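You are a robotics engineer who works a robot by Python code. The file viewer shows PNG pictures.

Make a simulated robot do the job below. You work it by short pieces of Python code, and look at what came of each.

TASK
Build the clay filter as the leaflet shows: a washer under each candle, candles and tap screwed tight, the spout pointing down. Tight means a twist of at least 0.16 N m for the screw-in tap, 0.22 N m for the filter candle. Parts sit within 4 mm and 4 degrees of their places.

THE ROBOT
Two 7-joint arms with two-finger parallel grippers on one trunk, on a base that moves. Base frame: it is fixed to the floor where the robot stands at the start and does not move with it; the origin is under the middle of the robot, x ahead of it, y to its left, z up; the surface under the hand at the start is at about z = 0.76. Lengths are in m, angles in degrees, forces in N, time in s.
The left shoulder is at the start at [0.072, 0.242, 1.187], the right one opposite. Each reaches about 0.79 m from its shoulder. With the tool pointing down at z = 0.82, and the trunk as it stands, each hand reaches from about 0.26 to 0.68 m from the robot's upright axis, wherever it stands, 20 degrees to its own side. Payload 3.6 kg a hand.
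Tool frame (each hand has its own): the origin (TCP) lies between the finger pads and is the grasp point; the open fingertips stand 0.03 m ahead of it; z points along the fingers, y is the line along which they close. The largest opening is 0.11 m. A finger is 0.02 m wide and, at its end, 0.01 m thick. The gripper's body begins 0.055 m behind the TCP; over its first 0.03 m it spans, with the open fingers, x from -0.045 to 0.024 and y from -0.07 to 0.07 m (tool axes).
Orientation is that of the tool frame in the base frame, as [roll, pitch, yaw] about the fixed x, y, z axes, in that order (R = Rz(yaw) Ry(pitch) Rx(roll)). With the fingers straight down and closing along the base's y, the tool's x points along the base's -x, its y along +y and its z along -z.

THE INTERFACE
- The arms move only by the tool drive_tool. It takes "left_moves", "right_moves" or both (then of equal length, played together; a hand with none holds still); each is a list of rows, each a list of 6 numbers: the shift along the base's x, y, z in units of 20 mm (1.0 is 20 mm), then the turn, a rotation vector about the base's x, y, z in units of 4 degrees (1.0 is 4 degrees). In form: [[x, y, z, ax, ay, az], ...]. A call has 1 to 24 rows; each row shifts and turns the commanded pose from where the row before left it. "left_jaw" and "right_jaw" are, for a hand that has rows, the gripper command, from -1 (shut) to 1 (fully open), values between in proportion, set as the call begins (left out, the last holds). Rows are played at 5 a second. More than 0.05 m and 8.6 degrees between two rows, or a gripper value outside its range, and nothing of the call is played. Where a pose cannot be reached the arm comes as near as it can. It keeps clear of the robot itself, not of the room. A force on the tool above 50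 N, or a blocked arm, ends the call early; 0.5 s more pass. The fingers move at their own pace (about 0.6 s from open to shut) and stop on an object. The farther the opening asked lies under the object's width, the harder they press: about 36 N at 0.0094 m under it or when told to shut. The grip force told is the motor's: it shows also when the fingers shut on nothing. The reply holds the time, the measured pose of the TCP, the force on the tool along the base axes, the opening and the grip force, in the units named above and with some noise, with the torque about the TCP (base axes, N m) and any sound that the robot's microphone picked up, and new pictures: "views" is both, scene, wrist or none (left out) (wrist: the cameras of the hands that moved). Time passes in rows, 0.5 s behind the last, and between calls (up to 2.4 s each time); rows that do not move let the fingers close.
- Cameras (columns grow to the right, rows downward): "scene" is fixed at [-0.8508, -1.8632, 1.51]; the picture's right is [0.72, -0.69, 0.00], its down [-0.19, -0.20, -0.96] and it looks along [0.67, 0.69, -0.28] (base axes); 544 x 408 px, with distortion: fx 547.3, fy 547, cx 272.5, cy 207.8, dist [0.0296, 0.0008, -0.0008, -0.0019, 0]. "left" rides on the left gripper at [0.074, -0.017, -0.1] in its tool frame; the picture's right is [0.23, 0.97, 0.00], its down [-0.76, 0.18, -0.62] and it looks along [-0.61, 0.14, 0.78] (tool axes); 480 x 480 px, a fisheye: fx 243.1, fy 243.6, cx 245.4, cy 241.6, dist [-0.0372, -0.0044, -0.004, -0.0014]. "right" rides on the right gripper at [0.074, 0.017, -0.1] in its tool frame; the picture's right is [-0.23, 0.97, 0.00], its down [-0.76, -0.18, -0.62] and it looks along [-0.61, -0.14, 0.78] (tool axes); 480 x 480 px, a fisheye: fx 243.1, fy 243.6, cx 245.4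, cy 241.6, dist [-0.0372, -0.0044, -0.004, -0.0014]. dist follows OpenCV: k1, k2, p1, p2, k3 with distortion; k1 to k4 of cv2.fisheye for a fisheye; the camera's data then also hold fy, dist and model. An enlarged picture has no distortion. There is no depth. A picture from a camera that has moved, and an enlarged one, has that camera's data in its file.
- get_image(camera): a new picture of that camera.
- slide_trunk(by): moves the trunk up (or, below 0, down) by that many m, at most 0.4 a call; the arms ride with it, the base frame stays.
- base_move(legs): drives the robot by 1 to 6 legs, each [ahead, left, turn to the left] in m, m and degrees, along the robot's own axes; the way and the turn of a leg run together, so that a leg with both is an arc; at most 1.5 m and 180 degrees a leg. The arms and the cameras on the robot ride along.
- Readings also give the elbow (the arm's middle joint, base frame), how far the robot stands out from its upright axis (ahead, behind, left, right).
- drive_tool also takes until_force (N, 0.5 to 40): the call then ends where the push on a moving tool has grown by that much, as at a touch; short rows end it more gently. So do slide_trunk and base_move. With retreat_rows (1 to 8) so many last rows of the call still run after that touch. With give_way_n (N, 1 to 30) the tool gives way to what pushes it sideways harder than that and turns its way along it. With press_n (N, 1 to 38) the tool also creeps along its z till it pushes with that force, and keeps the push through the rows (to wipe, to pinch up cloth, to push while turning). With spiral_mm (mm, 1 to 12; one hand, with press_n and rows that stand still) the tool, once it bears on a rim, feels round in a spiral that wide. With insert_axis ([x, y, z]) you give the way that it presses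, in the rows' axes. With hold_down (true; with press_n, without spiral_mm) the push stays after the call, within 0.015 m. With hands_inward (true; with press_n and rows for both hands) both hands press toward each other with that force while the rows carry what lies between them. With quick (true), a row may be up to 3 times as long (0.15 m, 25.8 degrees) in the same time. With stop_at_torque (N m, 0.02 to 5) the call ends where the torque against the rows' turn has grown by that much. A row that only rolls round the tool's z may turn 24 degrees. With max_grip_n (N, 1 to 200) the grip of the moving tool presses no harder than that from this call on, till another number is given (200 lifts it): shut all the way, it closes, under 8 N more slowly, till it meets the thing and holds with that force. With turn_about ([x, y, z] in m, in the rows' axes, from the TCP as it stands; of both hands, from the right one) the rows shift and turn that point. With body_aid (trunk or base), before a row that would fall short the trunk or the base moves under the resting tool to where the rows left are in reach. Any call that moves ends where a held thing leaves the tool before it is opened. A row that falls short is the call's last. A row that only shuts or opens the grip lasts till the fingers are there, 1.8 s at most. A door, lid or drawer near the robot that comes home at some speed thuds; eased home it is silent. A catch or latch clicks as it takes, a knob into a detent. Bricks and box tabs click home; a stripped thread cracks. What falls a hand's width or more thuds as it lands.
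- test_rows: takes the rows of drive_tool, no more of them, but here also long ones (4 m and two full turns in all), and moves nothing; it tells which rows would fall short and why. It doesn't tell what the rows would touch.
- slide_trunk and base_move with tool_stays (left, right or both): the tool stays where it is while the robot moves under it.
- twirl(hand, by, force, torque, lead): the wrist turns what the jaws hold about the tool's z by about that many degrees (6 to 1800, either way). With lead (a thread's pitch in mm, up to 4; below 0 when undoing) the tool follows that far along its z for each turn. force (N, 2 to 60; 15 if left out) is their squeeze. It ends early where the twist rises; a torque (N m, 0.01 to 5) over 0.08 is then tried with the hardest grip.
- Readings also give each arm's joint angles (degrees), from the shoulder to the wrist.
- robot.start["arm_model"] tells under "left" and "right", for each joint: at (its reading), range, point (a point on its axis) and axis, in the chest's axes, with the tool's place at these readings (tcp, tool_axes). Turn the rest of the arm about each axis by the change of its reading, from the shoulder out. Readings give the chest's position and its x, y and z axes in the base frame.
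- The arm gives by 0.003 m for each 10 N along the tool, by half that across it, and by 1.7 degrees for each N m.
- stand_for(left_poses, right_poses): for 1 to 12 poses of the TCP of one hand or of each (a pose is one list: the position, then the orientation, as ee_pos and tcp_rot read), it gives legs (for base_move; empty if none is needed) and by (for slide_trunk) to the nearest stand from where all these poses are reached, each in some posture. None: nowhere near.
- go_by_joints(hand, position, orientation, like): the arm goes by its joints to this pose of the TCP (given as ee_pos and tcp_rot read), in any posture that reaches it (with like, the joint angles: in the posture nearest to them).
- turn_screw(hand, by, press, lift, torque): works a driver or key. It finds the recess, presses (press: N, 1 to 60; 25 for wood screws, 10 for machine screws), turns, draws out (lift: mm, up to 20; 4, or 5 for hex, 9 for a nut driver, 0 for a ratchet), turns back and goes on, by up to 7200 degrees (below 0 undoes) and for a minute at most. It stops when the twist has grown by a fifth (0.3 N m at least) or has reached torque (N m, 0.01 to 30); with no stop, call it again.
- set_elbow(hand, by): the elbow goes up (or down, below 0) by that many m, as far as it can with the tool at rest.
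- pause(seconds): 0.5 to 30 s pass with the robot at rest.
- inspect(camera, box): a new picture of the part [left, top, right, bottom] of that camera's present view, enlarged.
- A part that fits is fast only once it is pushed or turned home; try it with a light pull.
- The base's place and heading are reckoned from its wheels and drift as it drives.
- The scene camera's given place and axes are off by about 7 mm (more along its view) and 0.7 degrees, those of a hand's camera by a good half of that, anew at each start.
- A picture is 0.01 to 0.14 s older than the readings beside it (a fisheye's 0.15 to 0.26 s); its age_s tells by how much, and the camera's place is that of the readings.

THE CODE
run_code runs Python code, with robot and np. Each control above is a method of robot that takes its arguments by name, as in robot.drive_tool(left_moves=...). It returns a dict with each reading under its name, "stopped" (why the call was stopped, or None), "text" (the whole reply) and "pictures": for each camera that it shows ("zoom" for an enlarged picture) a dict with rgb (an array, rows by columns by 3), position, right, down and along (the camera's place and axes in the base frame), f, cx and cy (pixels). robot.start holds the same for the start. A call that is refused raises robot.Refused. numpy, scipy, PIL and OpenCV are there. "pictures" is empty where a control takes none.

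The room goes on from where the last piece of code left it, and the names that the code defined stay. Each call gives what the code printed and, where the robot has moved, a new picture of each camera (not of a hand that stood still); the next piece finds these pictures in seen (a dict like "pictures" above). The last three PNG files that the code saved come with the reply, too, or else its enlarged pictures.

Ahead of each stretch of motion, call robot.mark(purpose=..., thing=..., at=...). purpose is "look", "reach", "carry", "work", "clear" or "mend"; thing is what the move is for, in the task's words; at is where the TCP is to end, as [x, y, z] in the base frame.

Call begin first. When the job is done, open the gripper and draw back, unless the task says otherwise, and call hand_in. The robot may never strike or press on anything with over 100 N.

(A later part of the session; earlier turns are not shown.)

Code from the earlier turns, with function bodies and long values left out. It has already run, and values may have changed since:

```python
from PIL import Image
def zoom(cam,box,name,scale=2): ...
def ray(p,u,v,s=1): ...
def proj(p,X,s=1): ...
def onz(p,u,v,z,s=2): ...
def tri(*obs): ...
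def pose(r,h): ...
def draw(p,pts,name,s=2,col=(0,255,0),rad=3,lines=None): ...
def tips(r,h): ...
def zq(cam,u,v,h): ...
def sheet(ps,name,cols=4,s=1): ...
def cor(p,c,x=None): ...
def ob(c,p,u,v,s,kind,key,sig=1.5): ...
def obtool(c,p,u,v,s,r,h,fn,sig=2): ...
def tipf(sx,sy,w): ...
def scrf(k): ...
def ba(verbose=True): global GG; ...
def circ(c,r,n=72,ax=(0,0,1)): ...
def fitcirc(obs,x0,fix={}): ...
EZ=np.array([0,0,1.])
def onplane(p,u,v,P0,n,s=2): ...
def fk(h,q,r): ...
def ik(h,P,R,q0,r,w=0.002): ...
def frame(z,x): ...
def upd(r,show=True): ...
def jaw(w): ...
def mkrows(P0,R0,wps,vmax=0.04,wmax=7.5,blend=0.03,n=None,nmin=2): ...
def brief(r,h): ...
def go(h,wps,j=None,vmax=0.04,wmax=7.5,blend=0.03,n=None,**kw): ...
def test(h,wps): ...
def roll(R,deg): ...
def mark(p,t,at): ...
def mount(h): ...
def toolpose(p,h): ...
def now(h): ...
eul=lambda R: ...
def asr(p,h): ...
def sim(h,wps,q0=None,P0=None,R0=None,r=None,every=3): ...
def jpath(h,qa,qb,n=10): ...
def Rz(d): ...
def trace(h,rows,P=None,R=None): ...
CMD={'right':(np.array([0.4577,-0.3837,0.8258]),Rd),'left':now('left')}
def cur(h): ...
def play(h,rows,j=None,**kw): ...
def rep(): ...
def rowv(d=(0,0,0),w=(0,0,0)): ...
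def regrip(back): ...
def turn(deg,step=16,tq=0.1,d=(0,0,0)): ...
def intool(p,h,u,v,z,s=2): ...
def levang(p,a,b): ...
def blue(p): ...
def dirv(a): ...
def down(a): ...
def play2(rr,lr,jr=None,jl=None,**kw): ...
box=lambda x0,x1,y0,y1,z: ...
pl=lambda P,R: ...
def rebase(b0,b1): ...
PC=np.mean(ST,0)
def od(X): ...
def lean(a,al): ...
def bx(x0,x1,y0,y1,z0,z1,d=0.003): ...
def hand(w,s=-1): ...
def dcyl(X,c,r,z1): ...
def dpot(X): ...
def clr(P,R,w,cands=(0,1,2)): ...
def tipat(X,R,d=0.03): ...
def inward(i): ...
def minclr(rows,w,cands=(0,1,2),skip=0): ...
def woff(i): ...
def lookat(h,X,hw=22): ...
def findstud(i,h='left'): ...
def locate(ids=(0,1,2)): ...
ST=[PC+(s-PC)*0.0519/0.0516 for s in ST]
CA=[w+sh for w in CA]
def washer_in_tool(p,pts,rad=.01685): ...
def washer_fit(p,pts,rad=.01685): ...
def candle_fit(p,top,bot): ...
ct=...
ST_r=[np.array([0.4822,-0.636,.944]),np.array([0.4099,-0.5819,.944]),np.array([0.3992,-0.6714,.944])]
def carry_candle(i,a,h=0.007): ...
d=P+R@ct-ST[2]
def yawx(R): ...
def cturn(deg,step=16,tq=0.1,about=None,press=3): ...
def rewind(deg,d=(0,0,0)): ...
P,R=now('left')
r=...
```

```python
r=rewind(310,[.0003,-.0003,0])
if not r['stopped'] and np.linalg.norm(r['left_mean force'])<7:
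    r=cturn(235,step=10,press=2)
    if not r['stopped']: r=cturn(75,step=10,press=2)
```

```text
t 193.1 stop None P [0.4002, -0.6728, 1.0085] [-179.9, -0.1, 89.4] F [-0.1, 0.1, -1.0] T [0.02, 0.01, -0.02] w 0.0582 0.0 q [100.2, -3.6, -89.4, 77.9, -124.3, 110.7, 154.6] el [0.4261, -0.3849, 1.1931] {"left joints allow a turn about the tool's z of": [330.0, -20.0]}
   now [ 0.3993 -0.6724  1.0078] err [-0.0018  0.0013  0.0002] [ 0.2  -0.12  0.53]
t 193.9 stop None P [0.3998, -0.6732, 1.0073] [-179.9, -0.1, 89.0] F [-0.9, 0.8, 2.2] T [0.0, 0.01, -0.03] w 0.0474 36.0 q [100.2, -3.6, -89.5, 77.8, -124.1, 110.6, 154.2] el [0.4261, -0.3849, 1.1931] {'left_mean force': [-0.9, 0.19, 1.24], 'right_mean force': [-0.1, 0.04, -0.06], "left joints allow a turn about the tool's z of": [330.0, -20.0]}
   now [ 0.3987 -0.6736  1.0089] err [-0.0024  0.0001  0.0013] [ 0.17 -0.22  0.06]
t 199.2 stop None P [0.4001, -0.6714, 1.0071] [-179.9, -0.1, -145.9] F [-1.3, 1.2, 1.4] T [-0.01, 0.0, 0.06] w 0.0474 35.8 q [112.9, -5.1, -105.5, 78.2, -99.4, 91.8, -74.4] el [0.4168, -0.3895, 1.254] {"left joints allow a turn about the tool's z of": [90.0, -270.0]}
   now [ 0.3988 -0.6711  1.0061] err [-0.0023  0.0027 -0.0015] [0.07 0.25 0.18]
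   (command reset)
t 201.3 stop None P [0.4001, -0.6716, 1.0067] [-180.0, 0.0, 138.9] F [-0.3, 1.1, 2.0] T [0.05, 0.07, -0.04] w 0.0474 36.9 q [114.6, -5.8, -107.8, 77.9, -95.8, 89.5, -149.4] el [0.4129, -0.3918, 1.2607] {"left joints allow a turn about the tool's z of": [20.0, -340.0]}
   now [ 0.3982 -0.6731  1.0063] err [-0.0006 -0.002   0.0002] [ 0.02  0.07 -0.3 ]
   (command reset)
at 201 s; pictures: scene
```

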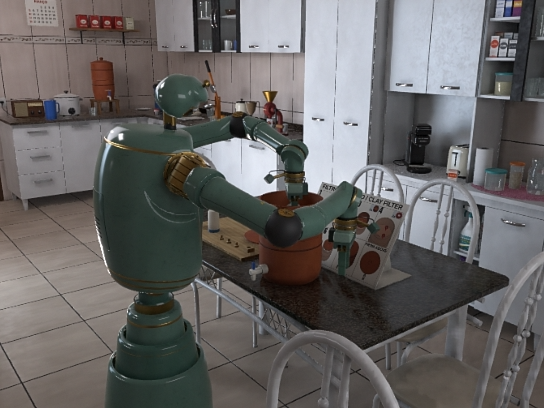

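```python
r=rewind(270)
if not r['stopped'] and np.linalg.norm(r['left_mean force'])<7:
    r=cturn(235,step=10,press=2)
m4=zoom('left',[165,110,325,270],'a.png')
```

```text
t 204.6 stop None P [0.4016, -0.6726, 1.0052] [-180.0, 0.1, 49.6] F [0.4, 0.5, -0.1] T [0.0, 0.0, -0.05] w 0.058 0.0 q [106.2, -3.9, -97.1, 77.9, -112.3, 101.4, 118.6] el [0.4239, -0.3866, 1.2207] {"left joints allow a turn about the tool's z of": [290.0, -70.0]}
   now [ 0.3987 -0.6725  1.0056] err [ 0.0005  0.0007 -0.0008] [-0.17  0.06  0.76]
t 205.5 stop None P [0.4013, -0.6722, 1.0055] [-179.9, 0.1, 49.3] F [-1.5, 1.0, 0.9] T [-0.02, -0.02, -0.03] w 0.0474 36.2 q [106.2, -3.9, -97.2, 77.9, -112.1, 101.4, 118.2] el [0.4239, -0.3866, 1.2207] {'left_mean force': [-1.0, 0.91, 0.53], 'right_mean force': [-0.22, 0.06, -0.1], "left joints allow a turn about the tool's z of": [290.0, -70.0]}
   now [ 0.3996 -0.6729  1.0065] err [0.0014 0.0002 0.0002] [-0.17  0.11  0.4 ]
t 210.1 stop stopped in row 21 (left hand): the torque grew by the amount asked; the commanded pose is now the measured one P [0.3994, -0.6725, 1.005] [-179.8, 0.1, -137.5] F [-1.5, 1.3, 1.7] T [0.04, -0.07, -0.06] w 0.0474 36.5 q [113.8, -5.5, -106.8, 78.2, -97.8, 90.5, -65.7] el [0.4131, -0.3871, 1.2546] {"left joints allow a turn about the tool's z of": [100.0, -240.0], 'stopped in row 21 (left hand)': 'the torque grew by the amount asked; the commanded pose is now the measured one'}
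   now [ 0.3981 -0.6727  1.0046] err [-0.0001  0.0005 -0.0018] [ 0.02 -0.3  48.58]
   (command reset)
at 210 s; pictures: scene, left, a.png
```

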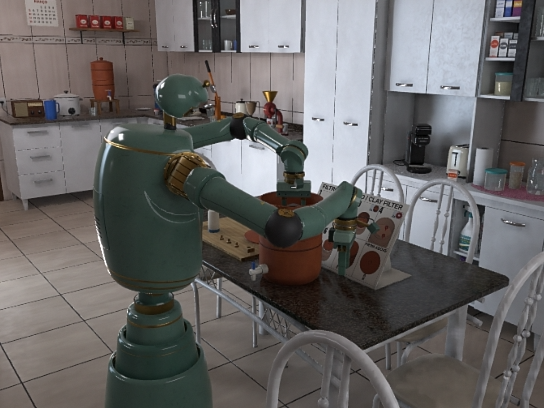

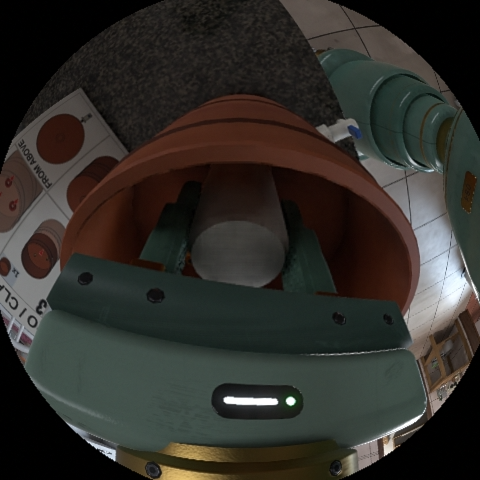

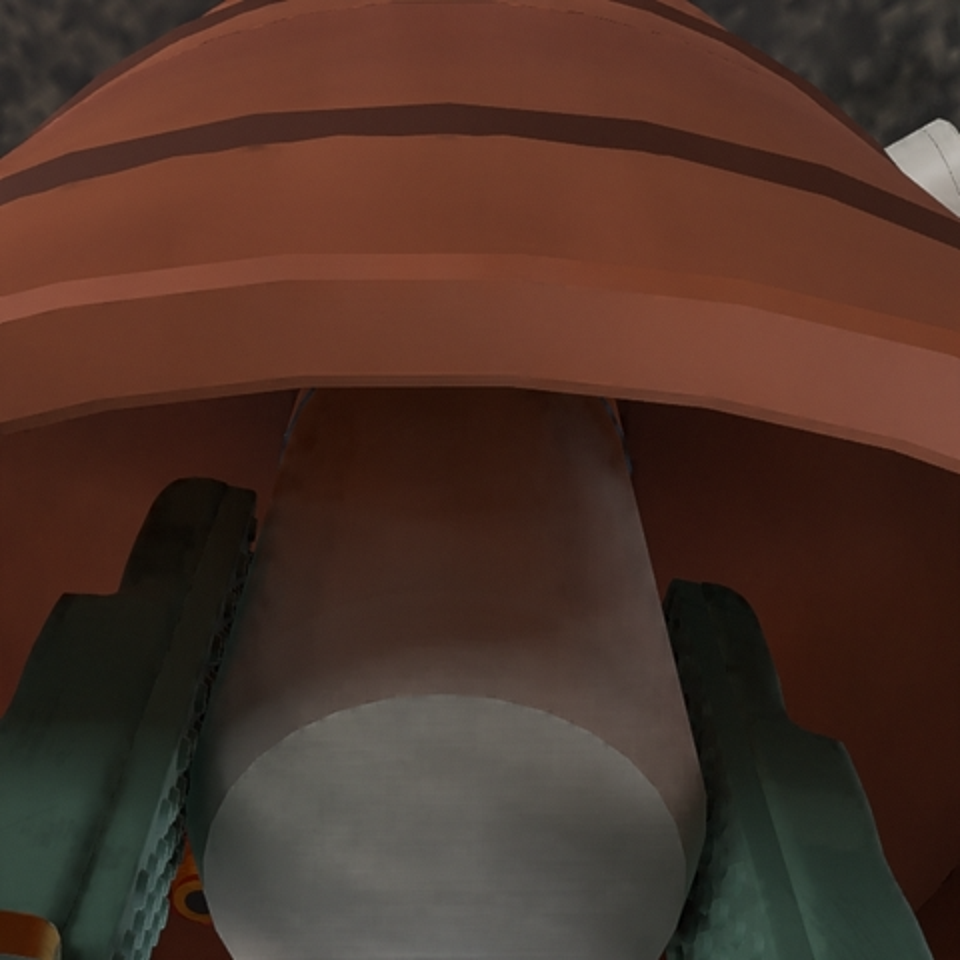

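```python
r=play('left',[rowv(w=-EZ*1.5)]*2,stop_at_torque=0.55)
```

```text
t 210.8 stop None P [0.3994, -0.6725, 1.005] [-180.0, 0.1, -140.0] F [-2.1, 2.1, 0.4] T [-0.09, 0.0, 0.22] w 0.0474 35.8 q [113.8, -5.5, -106.9, 78.2, -97.7, 90.4, -68.1] el [0.4131, -0.3871, 1.2546] {"left joints allow a turn about the tool's z of": [100.0, -260.0]}
   now [ 0.3991 -0.6723  1.0053] err [0.001  0.0004 0.0007] [0.02 0.12 0.76]
at 211 s; pictures: scene
```

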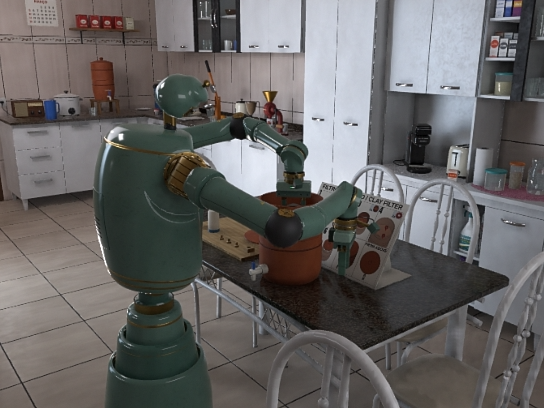

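```python
r=play('left',[rowv(w=-EZ*2)]*4,stop_at_torque=0.22)
m4=zoom('left',[165,110,325,270],'a.png')
```

```text
t 212.0 stop stopped in row 4 (left hand): the torque grew by the amount asked; the commanded pose is now the measured one P [0.3994, -0.6725, 1.005] [-179.9, 0.1, -145.9] F [-1.3, 2.4, 1.1] T [0.05, -0.2, -0.25] w 0.0474 36.3 q [113.9, -5.6, -107.0, 78.2, -97.4, 90.2, -73.9] el [0.4145, -0.3898, 1.2577] {"left joints allow a turn about the tool's z of": [90.0, -250.0], 'stopped in row 4 (left hand)': 'the torque grew by the amount asked; the commanded pose is now the measured one'}
   now [ 0.3991 -0.6726  1.0056] err [0.001  0.     0.0011] [-0.05  0.1   2.73]
   (command reset)
at 212 s; pictures: scene, left, a.png
```

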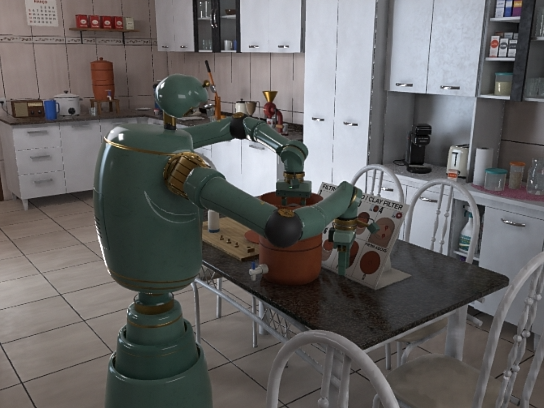

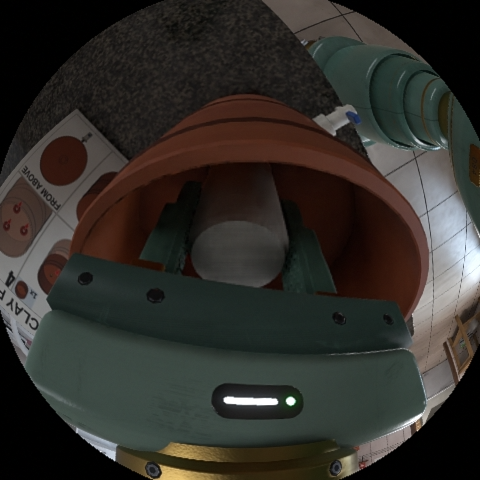

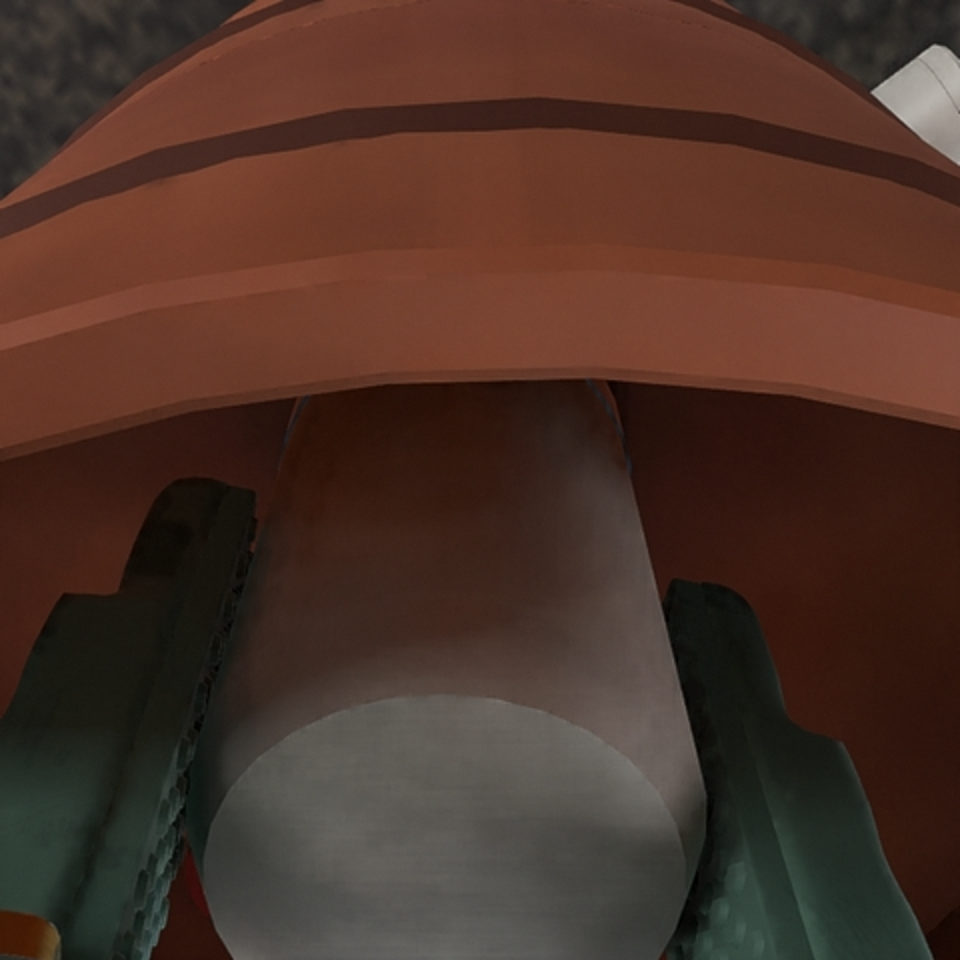

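```python
r=play('left',[rowv(w=-EZ*2)]*2);print(r['text'])
```

```text
t 212.7 stop None P [0.3994, -0.6725, 1.005] [-179.8, 0.1, -147.9] F [-3.5, 1.9, 1.3] T [-0.1, -0.1, 0.59] w 0.0474 35.6 q [114.0, -5.6, -107.1, 78.2, -97.3, 90.2, -76.0] el [0.4145, -0.3898, 1.2577] {"left joints allow a turn about the tool's z of": [90.0, -270.0]}
   now [ 0.3999 -0.6738  1.0047] err [ 0.0008 -0.0012 -0.0009] [0.11 0.09 2.04]
t: 212.7
left_ee_pos: [0.3994, -0.6725, 1.005]
left_tcp_rot: [-179.8, 0.1, -147.9]
left_wrist_force: [-3.5, 1.9, 1.3]
left_torque: [-0.1, -0.1, 0.59]
left_grip_width: 0.0474
left_gripper_force: 35.6
left_joint angles: [114.0, -5.6, -107.1, 78.2, -97.3, 90.2, -76.0]
left_elbow: [0.4145, -0.3898, 1.2577]
right_ee_pos: [0.3273, -0.949, 0.9303]
right_tcp_rot: [179.9, 0.0, -59.8]
right_wrist_force: [0.2, -0.2, 1.1]
right_torque: [0.02, -0.05, 0.03]
right_grip_width: 0.0494
right_gripper_force: 0.0
right_joint angles: [64.5, 62.0, -56.7, 100.3, 114.5, -117.0, -67.2]
right_elbow: [0.041, -0.9889, 1.102]
left joints allow a turn about the tool's z of: [90.0, -270.0]
trunk travel left (down, up): [-0.299, 0.464]
robot x, y, heading: [0.0013, -0.4392, -19.5]
stands out: [0.545, 0.325, 0.3, 0.58]
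chest position: [0.0519, -0.4562, 1.187]
chest axes: [[0.932, -0.3307, -0.1482], [0.3344, 0.9424, 0.0001], [0.1396, -0.0497, 0.989]]
at 213 s; pictures: scene
```

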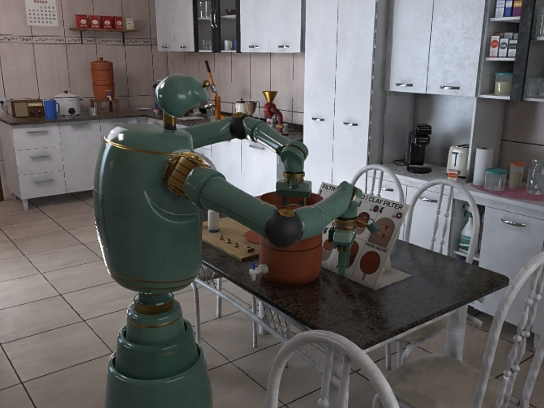

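```python
CMD['left']=(np.array([0.3996,-0.6727,1.0047]),down(210.2))
CA[1]=np.array([0.5082,-0.0932,.864])
def to_candle(i,a,cands):
    P,R=CMD['left'];a0=yawx(R)%360;RC=down(a);Pc=np.array([*CA[i][:2],0.915])
    mark('clear','filter candle',P+[0,0,.085])
    r=play('left',[rowv(),rowv(),rowv([0,0,.012]),rowv([0,0,.025]),rowv([0,0,.025]),rowv([0,0,.018])],j=jaw(0.058))
    if r['stopped']: return r
    globals()['chk']=robot.get_image(camera='left')['pictures']['left']
    P,R=CMD['left']
    wp=[(P+[.005,.02,.025],down(a0+.05*(a-a0))),(np.array([0.47,-0.40,1.10]),down(a0+.5*(a-a0))),(Pc+[0,-.005,.05],RC),(Pc,RC)]
    rows=mkrows(P,R,wp,vmax=.045,blend=0.05);m=minclr(rows,.072,cands);print(len(rows),m)
    t=test('left',wp+[(Pc-[0,0,.07],RC)])['text']
    if 'every' in t and m.min()>7:
        mark('reach','filter candle',Pc-[0,0,.07])
        return play('left',rows+[rowv()],j=jaw(0.072))
r=to_candle(1,285,(1,2))
Image.fromarray(chk['rgb']).resize((960,960),Image.BICUBIC).save('b.png')
m1=zoom('left',[165,100,325,260],'a.png');draw(cor(m1,'left'),None,'a.png',lines=[circ([*CA[1][:2],.864],.0207),circ([*CA[1][:2],.770],.025)])
```

```text
t 214.5 stop None P [0.3991, -0.672, 1.0862] [-179.9, 0.0, -149.2] F [0.7, 1.3, 0.6] T [0.06, -0.01, 0.03] w 0.0584 0.1 q [122.6, -5.3, -103.5, 75.4, -92.8, 98.4, -83.8] el [0.4022, -0.3832, 1.303] {"left joints allow a turn about the tool's z of": [80.0, -260.0]}
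   now [ 0.3983 -0.6727  1.0863] err [-0.0013 -0.      0.0016] [-0.09 -0.07  0.57]
18 [ 21 124  34]
every row is in reach
t 218.5 stop None P [0.5101, -0.0932, 0.9154] [-179.9, 0.3, -74.5] F [-0.5, 0.0, 0.9] T [0.01, 0.0, -0.02] w 0.0723 0.0 q [124.5, 92.8, -129.6, 110.0, -124.0, 93.0, -64.5] el [0.2693, 0.0544, 1.1699] {"left joints allow a turn about the tool's z of": [100.0, -230.0]}
   now [ 0.5087 -0.0923  0.9147] err [ 0.0005  0.0009 -0.0003] [ 0.35 -0.02  0.43]
at 219 s; pictures: scene, left, b.png, a.png
```

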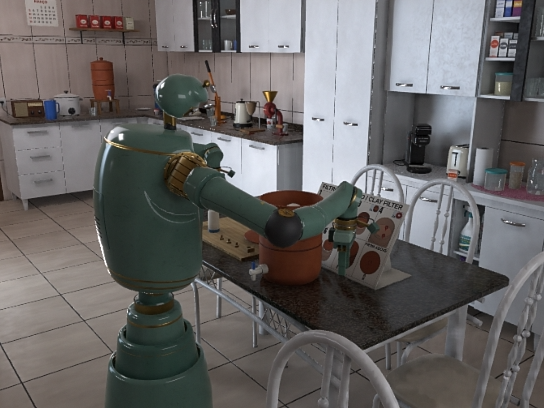

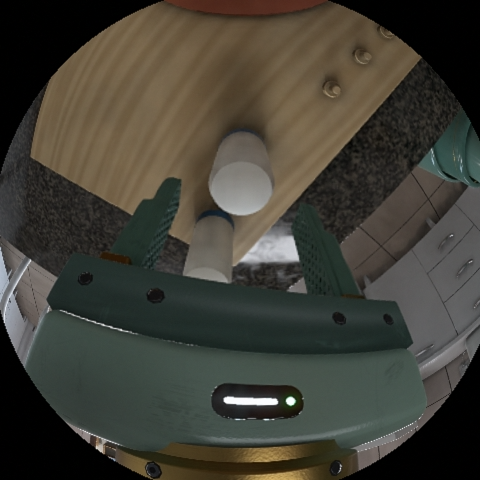

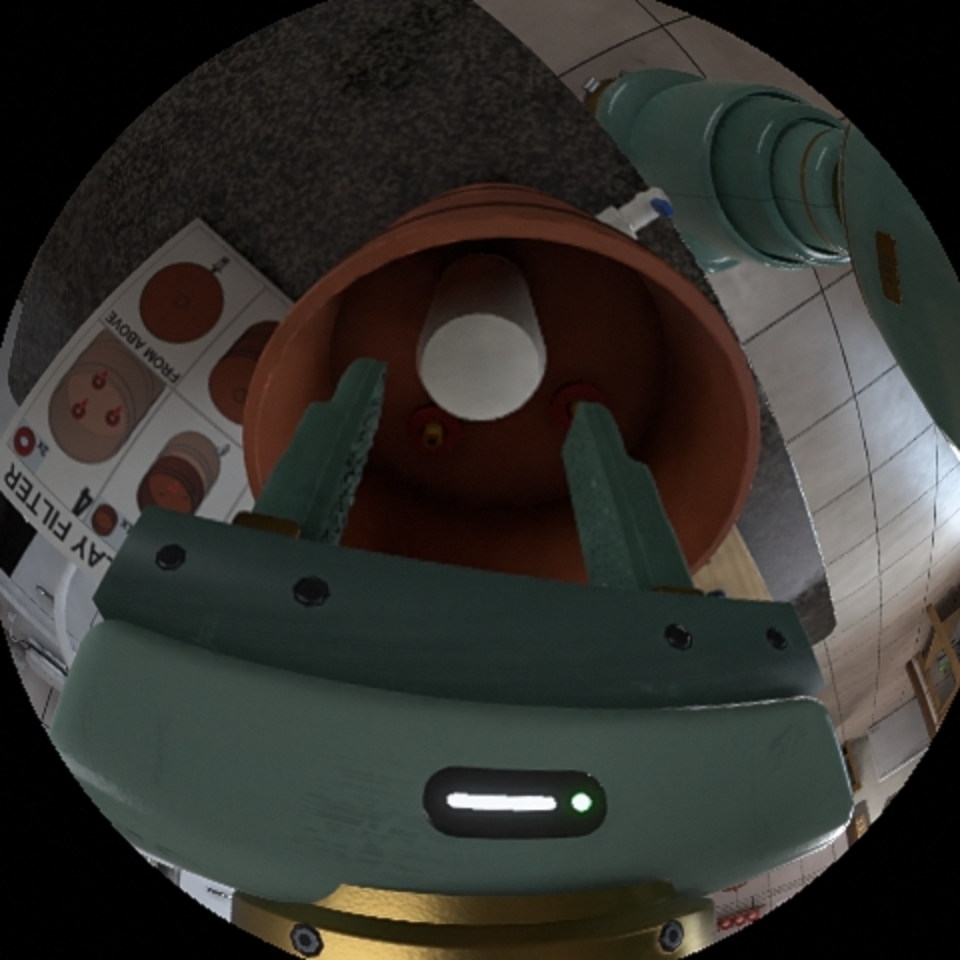

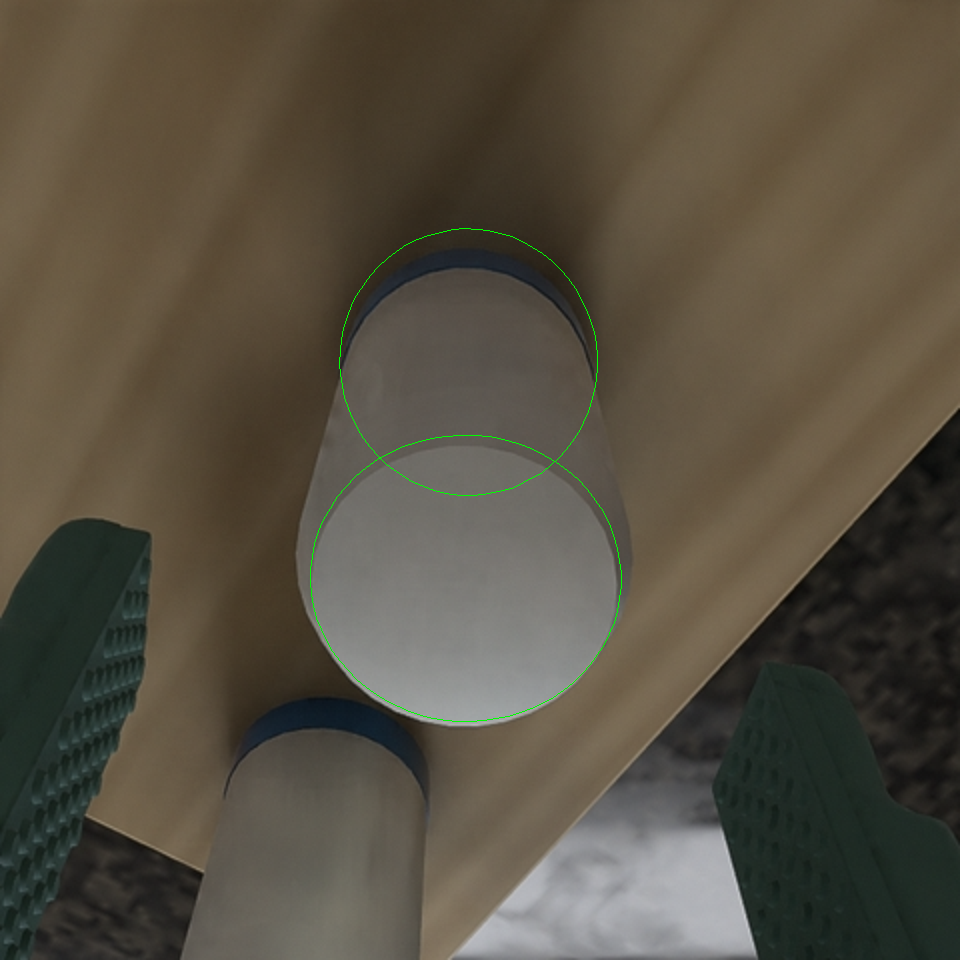

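```python
def grab_candle(top,bot,a):
    ft=fitcirc([('left',m1,2,top)],[*CMD['left'][0][:2],.864,.021],{2:.864});print(ft)
    fb=fitcirc([('left',m1,2,bot)],[*CMD['left'][0][:2],.77,.025],{2:.770,3:.025});print(fb)
    Pn,Rn=toolpose(m1,'left');d=np.array([*ft[0][:2],.845])-Pn+0.0008*Rn[:,0];print(d)
    RC=down(a)
    r=go('left',[(CMD['left'][0]+[d[0],d[1],-.015],RC),(CMD['left'][0]+d,RC)],vmax=.025)
    if not r['stopped']: r=play('left',[rowv()],j=-1,max_grip_n=30)
    return r
print('third',fitcirc([('left',m1,2,[(235,755),(265,712),(330,697),(395,717),(427,770)])],[*CA[2],.025],{2:.770,3:.025}),CA[2])
r=grab_candle([(311,582),(464,445),(617,586),(466,727),(357,484),(573,486)],[(345,350),(392,272),(468,248),(545,275),(592,355)],285)
m3=zoom('left',[165,110,325,270],'a.png')
```

```text
third (array([0.4916, 0.0097, 0.77  , 0.025 ]), 0.001) [0.4955 0.008  0.8637]
(array([ 0.5079, -0.0922,  0.864 ,  0.0205]), 0.0001)
(array([ 0.5068, -0.0903,  0.77  ,  0.025 ]), 0.0003)
[-0.0005 -0.0006 -0.0697]
t 219.9 stop None P [0.5079, -0.0931, 0.8462] [-179.9, 0.3, -74.5] F [0.2, 0.4, -0.3] T [0.02, -0.01, 0.0] w 0.0723 0.0 q [115.0, 86.9, -135.3, 105.4, -118.1, 73.2, -55.3] el [0.2925, 0.0446, 1.1724] {"left joints allow a turn about the tool's z of": [110.0, -220.0]}
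   now [ 0.508  -0.0934  0.8464] err [0.0003 0.0004 0.0011] [ 0.46 -0.04  0.46]
t 221.1 stop None P [0.5092, -0.0936, 0.8462] [-179.9, 0.2, -74.5] F [1.4, -0.8, 1.2] T [-0.04, 0.02, 0.01] w 0.0469 28.3 q [115.0, 87.1, -135.2, 105.3, -118.0, 73.3, -55.6] el [0.2932, 0.0441, 1.1749] {'left_mean force': [0.23, -0.12, 0.13], 'right_mean force': [-0.09, 0.18, -0.12], "left joints allow a turn about the tool's z of": [110.0, -220.0]}
   now [ 0.508  -0.0931  0.8453] err [0.0004 0.0007 0.    ] [ 0.34 -0.1   0.35]
at 221 s; pictures: scene, left, a.png
```

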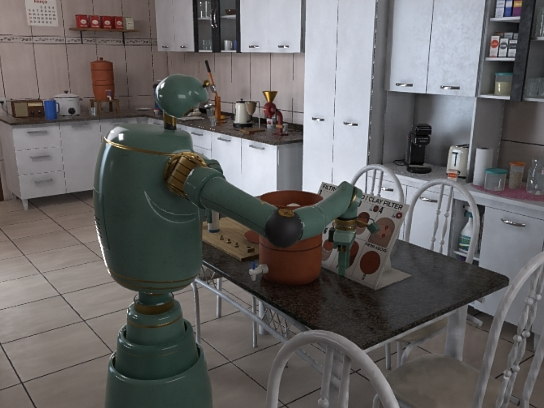

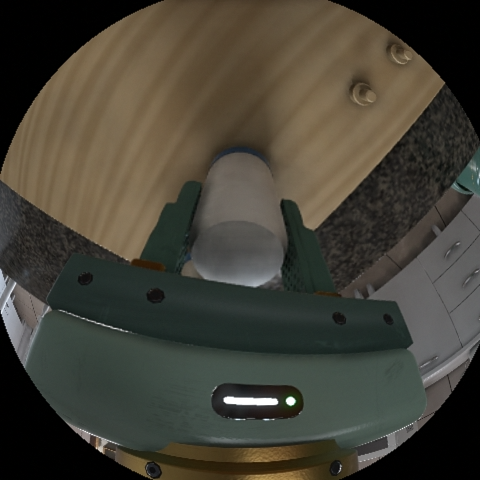

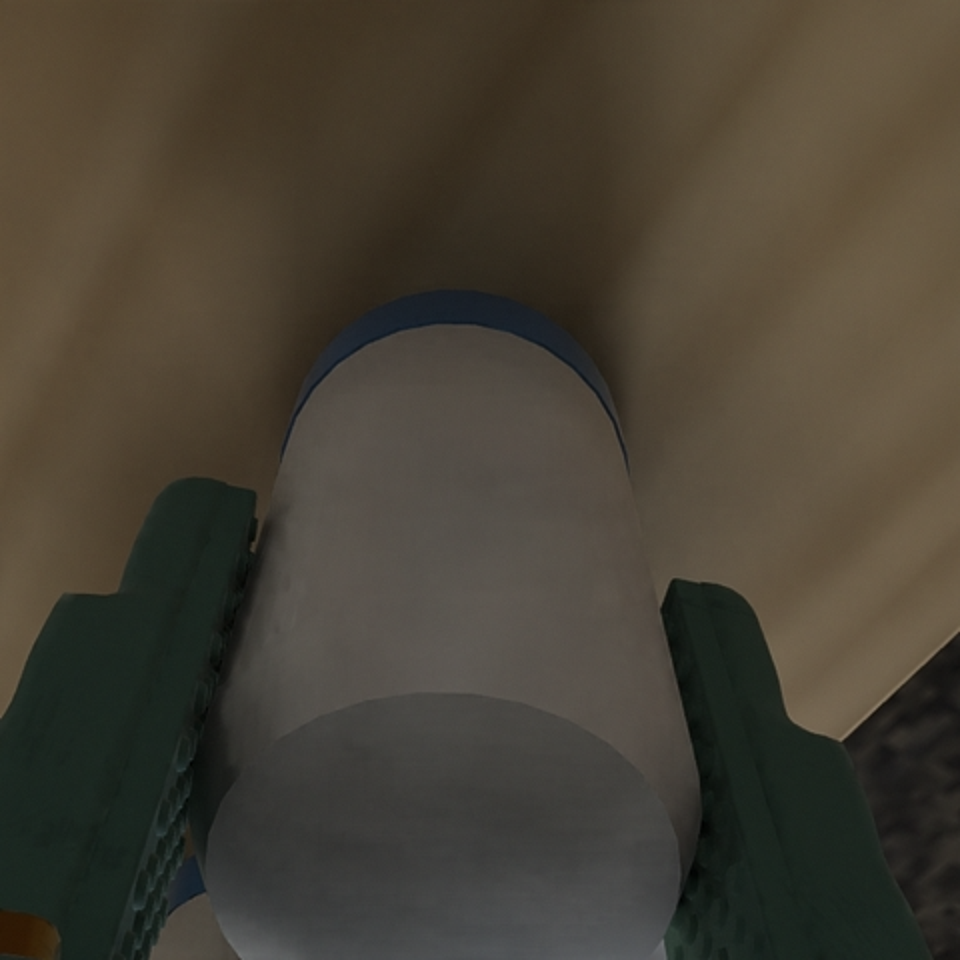

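```python
ct=candle_fit(m3,[(206,872),(443,692),(680,872),(255,762),(632,764),(235,950),(655,945)],[(295,408),(345,327),(453,289),(562,331),(615,418)])
ct[0]+=0.0008
ST_r[2][:2]=[0.3995,-0.6725];ST_r[1][:2]=[0.4098,-0.5828]
r=carry_candle(1,320)
m4=zoom('left',[165,110,325,270],'a.png')
P,R=locate((0,));print('candle-stud',P+R@ct-ST[1],'by readings',np.array(r['left_ee_pos'])+R@ct-ST_r[1])
```

```text
(array([ 0.5083, -0.0921,  0.8626,  0.0207]), 0.0002) (array([ 0.5079, -0.0903,  0.7686,  0.025 ]), 0.0006) top [-0.001  -0.0006 -0.0173] bottom [-0.0023 -0.0003  0.0767]
23 [9000   91   20] 0.026852732343201156
every row is in reach
t 226.1 stop None P [0.4136, -0.5822, 1.0295] [-179.8, 0.2, -39.5] F [0.1, 0.3, -1.2] T [-0.01, -0.02, -0.01] w 0.0469 28.2 q [107.6, 13.2, -93.8, 98.3, -115.0, 105.8, 31.2] el [0.453, -0.2983, 1.2285] {"left joints allow a turn about the tool's z of": [200.0, -170.0]}
   now [ 0.4124 -0.5822  1.0297] err [0.0017 0.0018 0.0019] [ 0.31 -0.02  0.47]
shift [ 0.0008 -0.0016  0.0002] res [(0, 0.0001, 1.55)] true-CMD [0.0025 0.0002 0.0021]
candle-stud [ 0.0027 -0.0006  0.0081] by readings [0.0029 0.0022 0.0088]
at 226 s; pictures: scene, left, a.png, c.png
```

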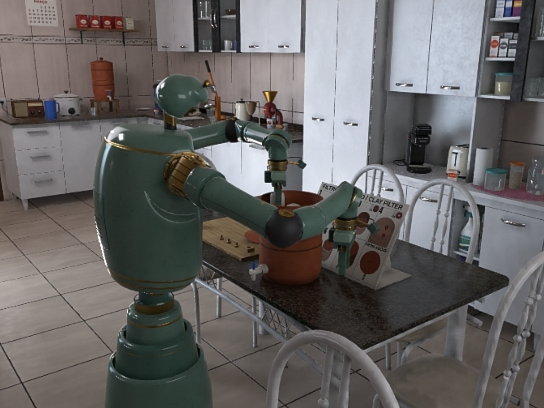

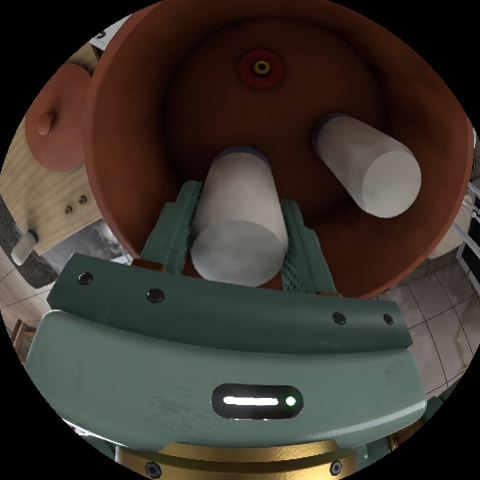

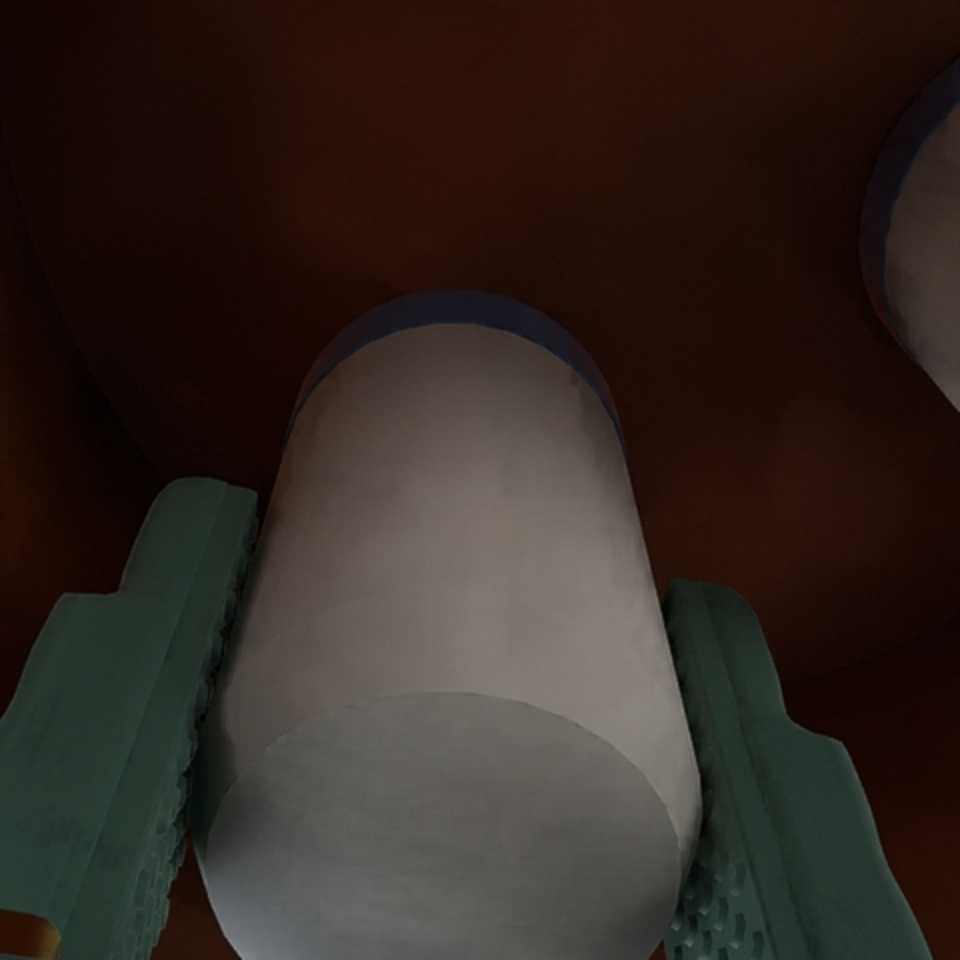

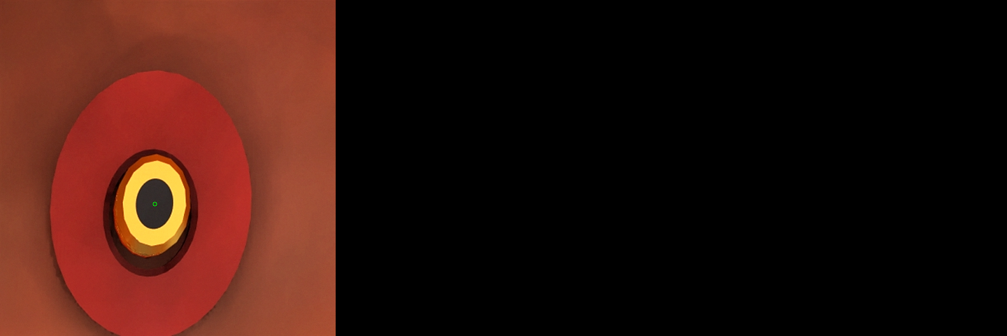

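```python
import inspect as _i
print(CMD['left'], ct, ST_r, PC, CA)
print(now('left'))
```

```text
(array([ 0.4107, -0.584 ,  1.0277]), array([[ 0.766 , -0.6428,  0.    ],
       [-0.6428, -0.766 ,  0.    ],
       [ 0.    ,  0.    , -1.    ]])) [-0.0015 -0.0003  0.0767] [array([ 0.4822, -0.636 ,  0.944 ]), array([ 0.4098, -0.5828,  0.944 ]), array([ 0.3995, -0.6725,  0.944 ])] [ 0.4306 -0.629   0.945 ] [array([ 0.5115, -0.161 ,  0.864 ]), array([ 0.5082, -0.0932,  0.864 ]), array([0.4955, 0.008 , 0.8637])]
(array([ 0.4124, -0.5822,  1.0297]), array([[ 0.7713, -0.6364,  0.0003],
       [-0.6364, -0.7713,  0.0054],
       [-0.0032, -0.0044, -1.    ]]))
at 226 s; pictures: none, as the robot has not moved
```

```python
P,R=CMD['left']
mark('carry','filter candle',[0.4108,-0.5826,1.0125])
r=play('left',[rowv([-0.0022,-0.0004,-0.002])]+[rowv([0,0,-0.002])]*10,until_force=4)
print(r['text'])
m=zoom('left',[120,60,380,320],'a.png')
```

```text
t 228.6 stop stopped in row 10 (left hand): the force on the tool changed by as much as was asked; the commanded pose now lies on the row's line, as far along as the tool got P [0.4091, -0.5828, 1.0112] [-179.9, 0.2, -39.5] F [1.6, -1.0, -1.1] T [-0.04, 0.01, 0.03] w 0.0469 28.3 q [105.6, 13.0, -94.6, 99.1, -116.2, 104.2, 33.0] el [0.4585, -0.2988, 1.2171] {"left joints allow a turn about the tool's z of": [210.0, -160.0], 'stopped in row 10 (left hand)': "the force on the tool changed by as much as was asked; the commanded pose now lies on the row's line, as far along as the tool got"}
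   now [ 0.4095 -0.5839  1.0118] err [0.001  0.0005 0.0061] [0.3  0.06 0.57]
   (command reset)
t: 228.6
left_ee_pos: [0.4091, -0.5828, 1.0112]
left_tcp_rot: [-179.9, 0.2, -39.5]
left_wrist_force: [1.6, -1.0, -1.1]
left_torque: [-0.04, 0.01, 0.03]
left_grip_width: 0.0469
left_gripper_force: 28.3
left_joint angles: [105.6, 13.0, -94.6, 99.1, -116.2, 104.2, 33.0]
left_elbow: [0.4585, -0.2988, 1.2171]
right_ee_pos: [0.3276, -0.9492, 0.93]
right_tcp_rot: [179.8, 0.0, -59.9]
right_wrist_force: [0.4, 0.4, -0.8]
right_torque: [-0.01, 0.04, 0.0]
right_grip_width: 0.0494
right_gripper_force: 0.1
right_joint angles: [64.5, 62.0, -56.7, 100.3, 114.5, -117.0, -67.2]
right_elbow: [0.041, -0.9889, 1.102]
left joints allow a turn about the tool's z of: [210.0, -160.0]
trunk travel left (down, up): [-0.299, 0.464]
robot x, y, heading: [0.0013, -0.4392, -19.5]
stands out: [0.546, 0.325, 0.337, 0.58]
chest position: [0.0525, -0.4565, 1.1869]
chest axes: [[0.9319, -0.3308, -0.1487], [0.3346, 0.9424, 0.0002], [0.1401, -0.05, 0.9889]]
stopped in row 10 (left hand): the force on the tool changed by as much as was asked; the commanded pose now lies on the row's line, as far along as the tool got
at 229 s; pictures: scene, left, a.png
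```

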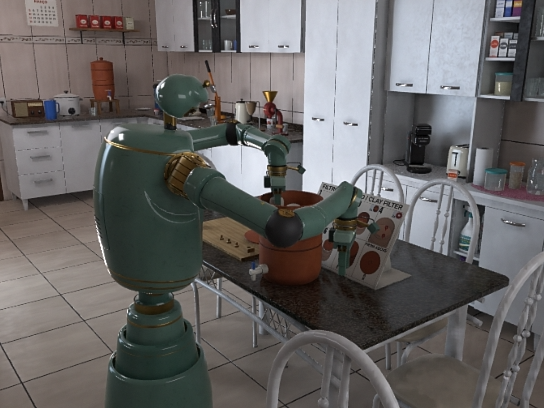

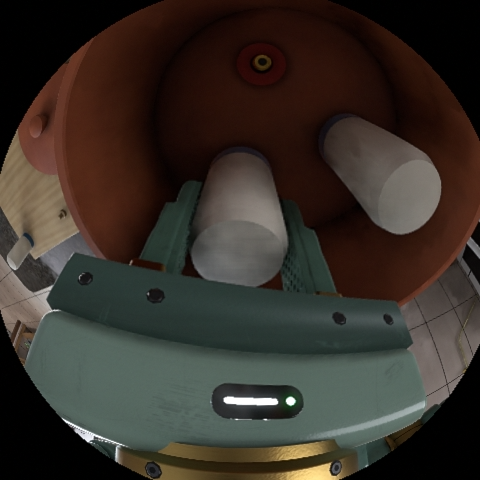

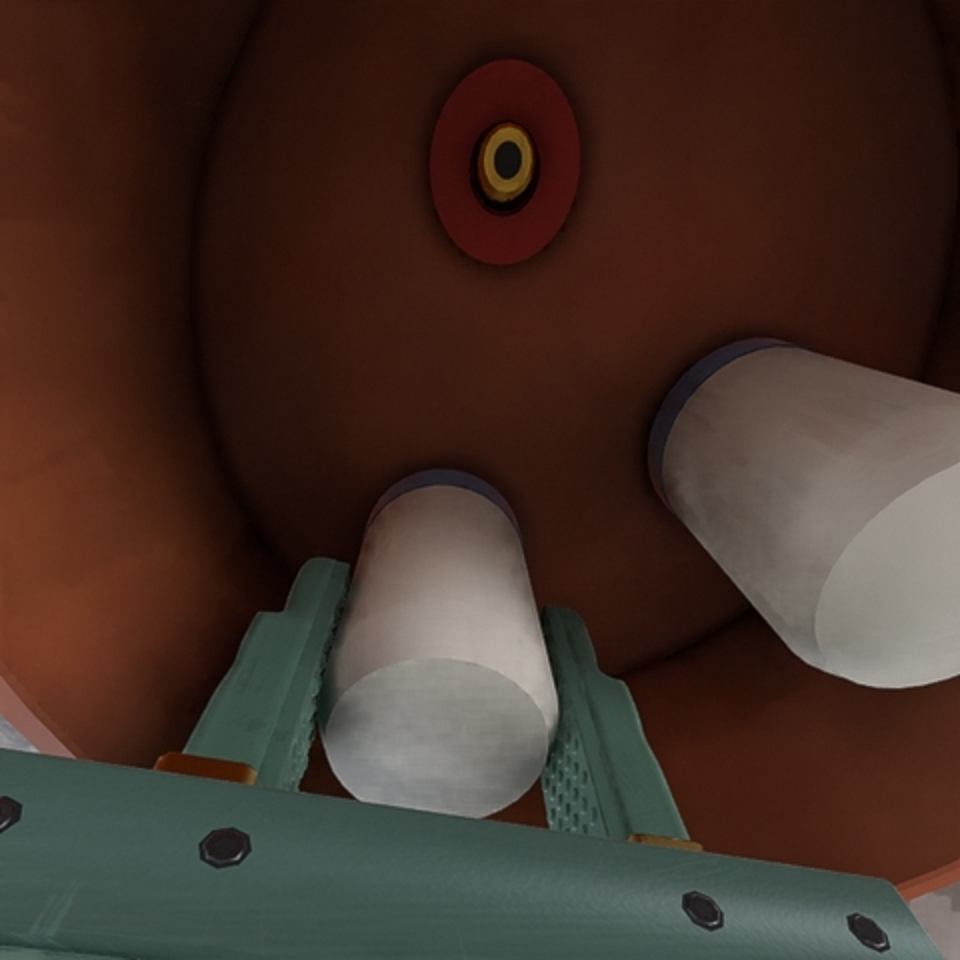

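```python
P,R=CMD['left']
mark('work','filter candle',P-[0,0,.006])
y0=yawx(R);print(y0)
r=cturn(195,step=14,about=-0.0015*R[:,0],press=2)
print(yawx(now('left')[1]))
```

```text
-39.43093132199791
t 232.1 stop None P [0.4086, -0.5824, 1.011] [-180.0, 0.1, 125.3] F [3.4, -2.2, 1.6] T [0.0, -0.03, 0.05] w 0.0469 28.2 q [117.1, 11.2, -107.7, 99.9, -99.4, 87.4, -157.3] el [0.4459, -0.3039, 1.2759] {"left joints allow a turn about the tool's z of": [10.0, -360.0]}
   now [ 0.4086 -0.5827  1.0112] err [-0.001   0.0012 -0.0006] [ 0.02 -0.11 -0.44]
   (command reset)
125.12605145298964
at 232 s; pictures: scene, left
```

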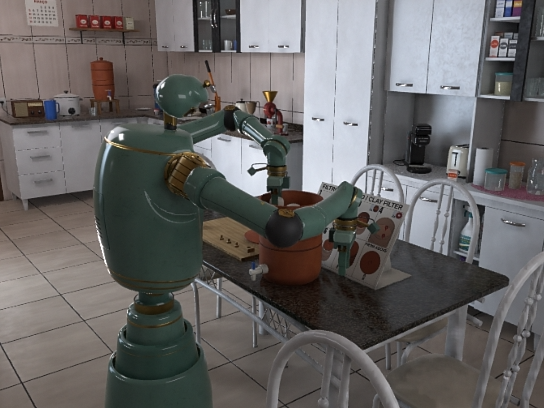

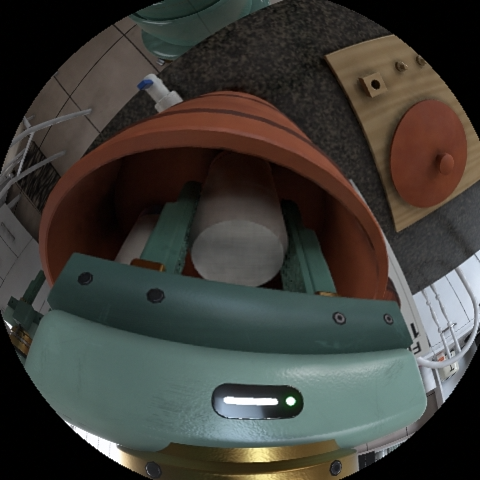

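```python
lidp1=zoom('left',[370,90,480,215],'lid1.png')
tot=195
r=rewind(315,[0.001,-0.0009,0])
if not r['stopped']:
    r=cturn(315,step=15,press=2);tot+=315
print(yawx(now('left')[1]))
```

```text
t 236.4 stop None P [0.4079, -0.5807, 1.0092] [-179.9, 0.2, 80.6] F [0.8, -0.1, 0.2] T [0.02, 0.02, -0.04] w 0.0581 0.0 q [96.2, 13.4, -84.4, 99.8, -130.3, 116.9, 147.3] el [0.4589, -0.2946, 1.1756] {"left joints allow a turn about the tool's z of": [330.0, -40.0]}
   now [ 0.4076 -0.5815  1.0102] err [-0.002   0.0021 -0.001 ] [0.02 0.1  0.51]
t 237.3 stop None P [0.4091, -0.582, 1.0092] [-179.8, 0.3, 80.7] F [0.9, -1.3, -0.7] T [-0.02, 0.01, 0.05] w 0.0473 36.1 q [96.2, 13.5, -84.4, 99.7, -130.4, 116.8, 147.3] el [0.4583, -0.2963, 1.1724] {'left_mean force': [0.72, -0.25, 0.0], 'right_mean force': [0.1, 0.09, -0.12], "left joints allow a turn about the tool's z of": [330.0, -40.0]}
   now [ 0.4079 -0.582   1.0098] err [-0.0016  0.0016 -0.0015] [0.04 0.04 0.4 ]
t 242.2 stop None P [0.4097, -0.5821, 1.0081] [-179.7, 0.3, 125.6] F [0.9, -1.1, 0.6] T [-0.02, -0.01, 0.01] w 0.0473 35.9 q [117.7, 10.9, -109.0, 100.0, -98.3, 85.7, -156.3] el [0.4416, -0.302, 1.2754] {"left joints allow a turn about the tool's z of": [10.0, -360.0]}
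   now [ 0.4073 -0.5821  1.009 ] err [-0.0022  0.0015 -0.0022] [-0.14  0.06  0.52]
   (command reset)
125.64273713839157
at 242 s; pictures: scene, lid1.png
```

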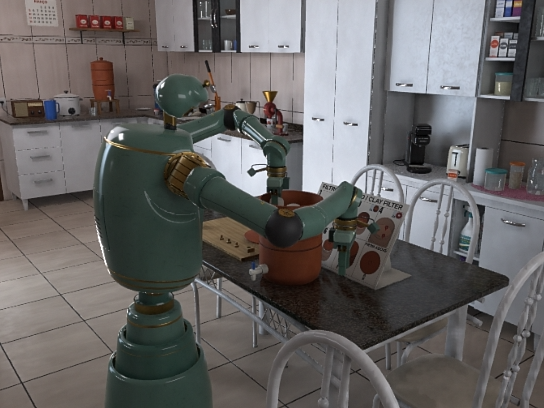

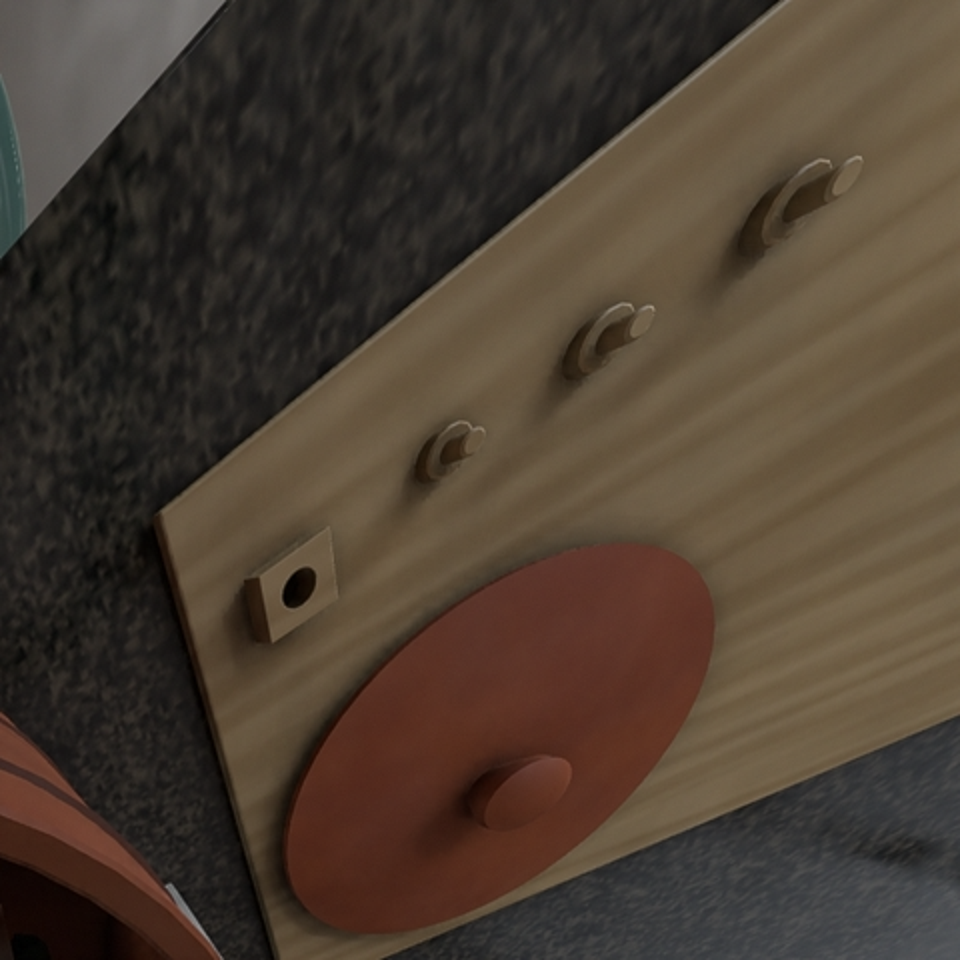

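```python
r=rewind(315,[0.0003,-0.0004,0])
if not r['stopped']:
    r=cturn(315,step=15,press=2);tot+=315
print(tot,yawx(now('left')[1]))
```

```text
t 246.1 stop None P [0.4101, -0.5828, 1.0064] [-179.6, 0.1, 80.9] F [0.1, 0.7, -0.2] T [-0.04, -0.03, 0.01] w 0.0579 0.0 q [98.9, 13.3, -87.9, 99.3, -125.6, 112.3, 149.7] el [0.459, -0.2977, 1.1866] {"left joints allow a turn about the tool's z of": [330.0, -40.0]}
   now [ 0.4078 -0.5833  1.0072] err [ 0.0002 -0.0008 -0.0018] [0.21 0.09 0.19]
t 247.4 stop None P [0.4101, -0.5826, 1.0062] [-179.7, 0.0, 80.7] F [0.2, -1.7, 0.7] T [0.0, -0.03, -0.03] w 0.047 36.4 q [98.9, 13.4, -87.9, 99.5, -125.6, 112.2, 149.5] el [0.459, -0.2977, 1.1866] {'left_mean force': [0.43, -0.44, -0.15], 'right_mean force': [-0.25, 0.04, 0.06], "left joints allow a turn about the tool's z of": [330.0, -40.0]}
   now [ 0.4074 -0.5829  1.0063] err [-0.0002 -0.0004 -0.0027] [ 0.25  0.15 -0.12]
t 252.3 stop None P [0.4085, -0.5838, 1.0043] [-179.7, 0.1, 125.3] F [2.0, -0.8, 0.7] T [-0.11, -0.03, 0.01] w 0.047 35.8 q [118.0, 10.5, -109.9, 99.7, -97.3, 84.6, -156.6] el [0.4407, -0.3058, 1.2788] {"left joints allow a turn about the tool's z of": [10.0, -360.0]}
   now [ 0.4079 -0.5831  1.0066] err [ 0.0002 -0.0005 -0.0024] [ 0.21  0.17 -0.3 ]
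   (command reset)
825 125.3409406398519
at 252 s; pictures: scene
```

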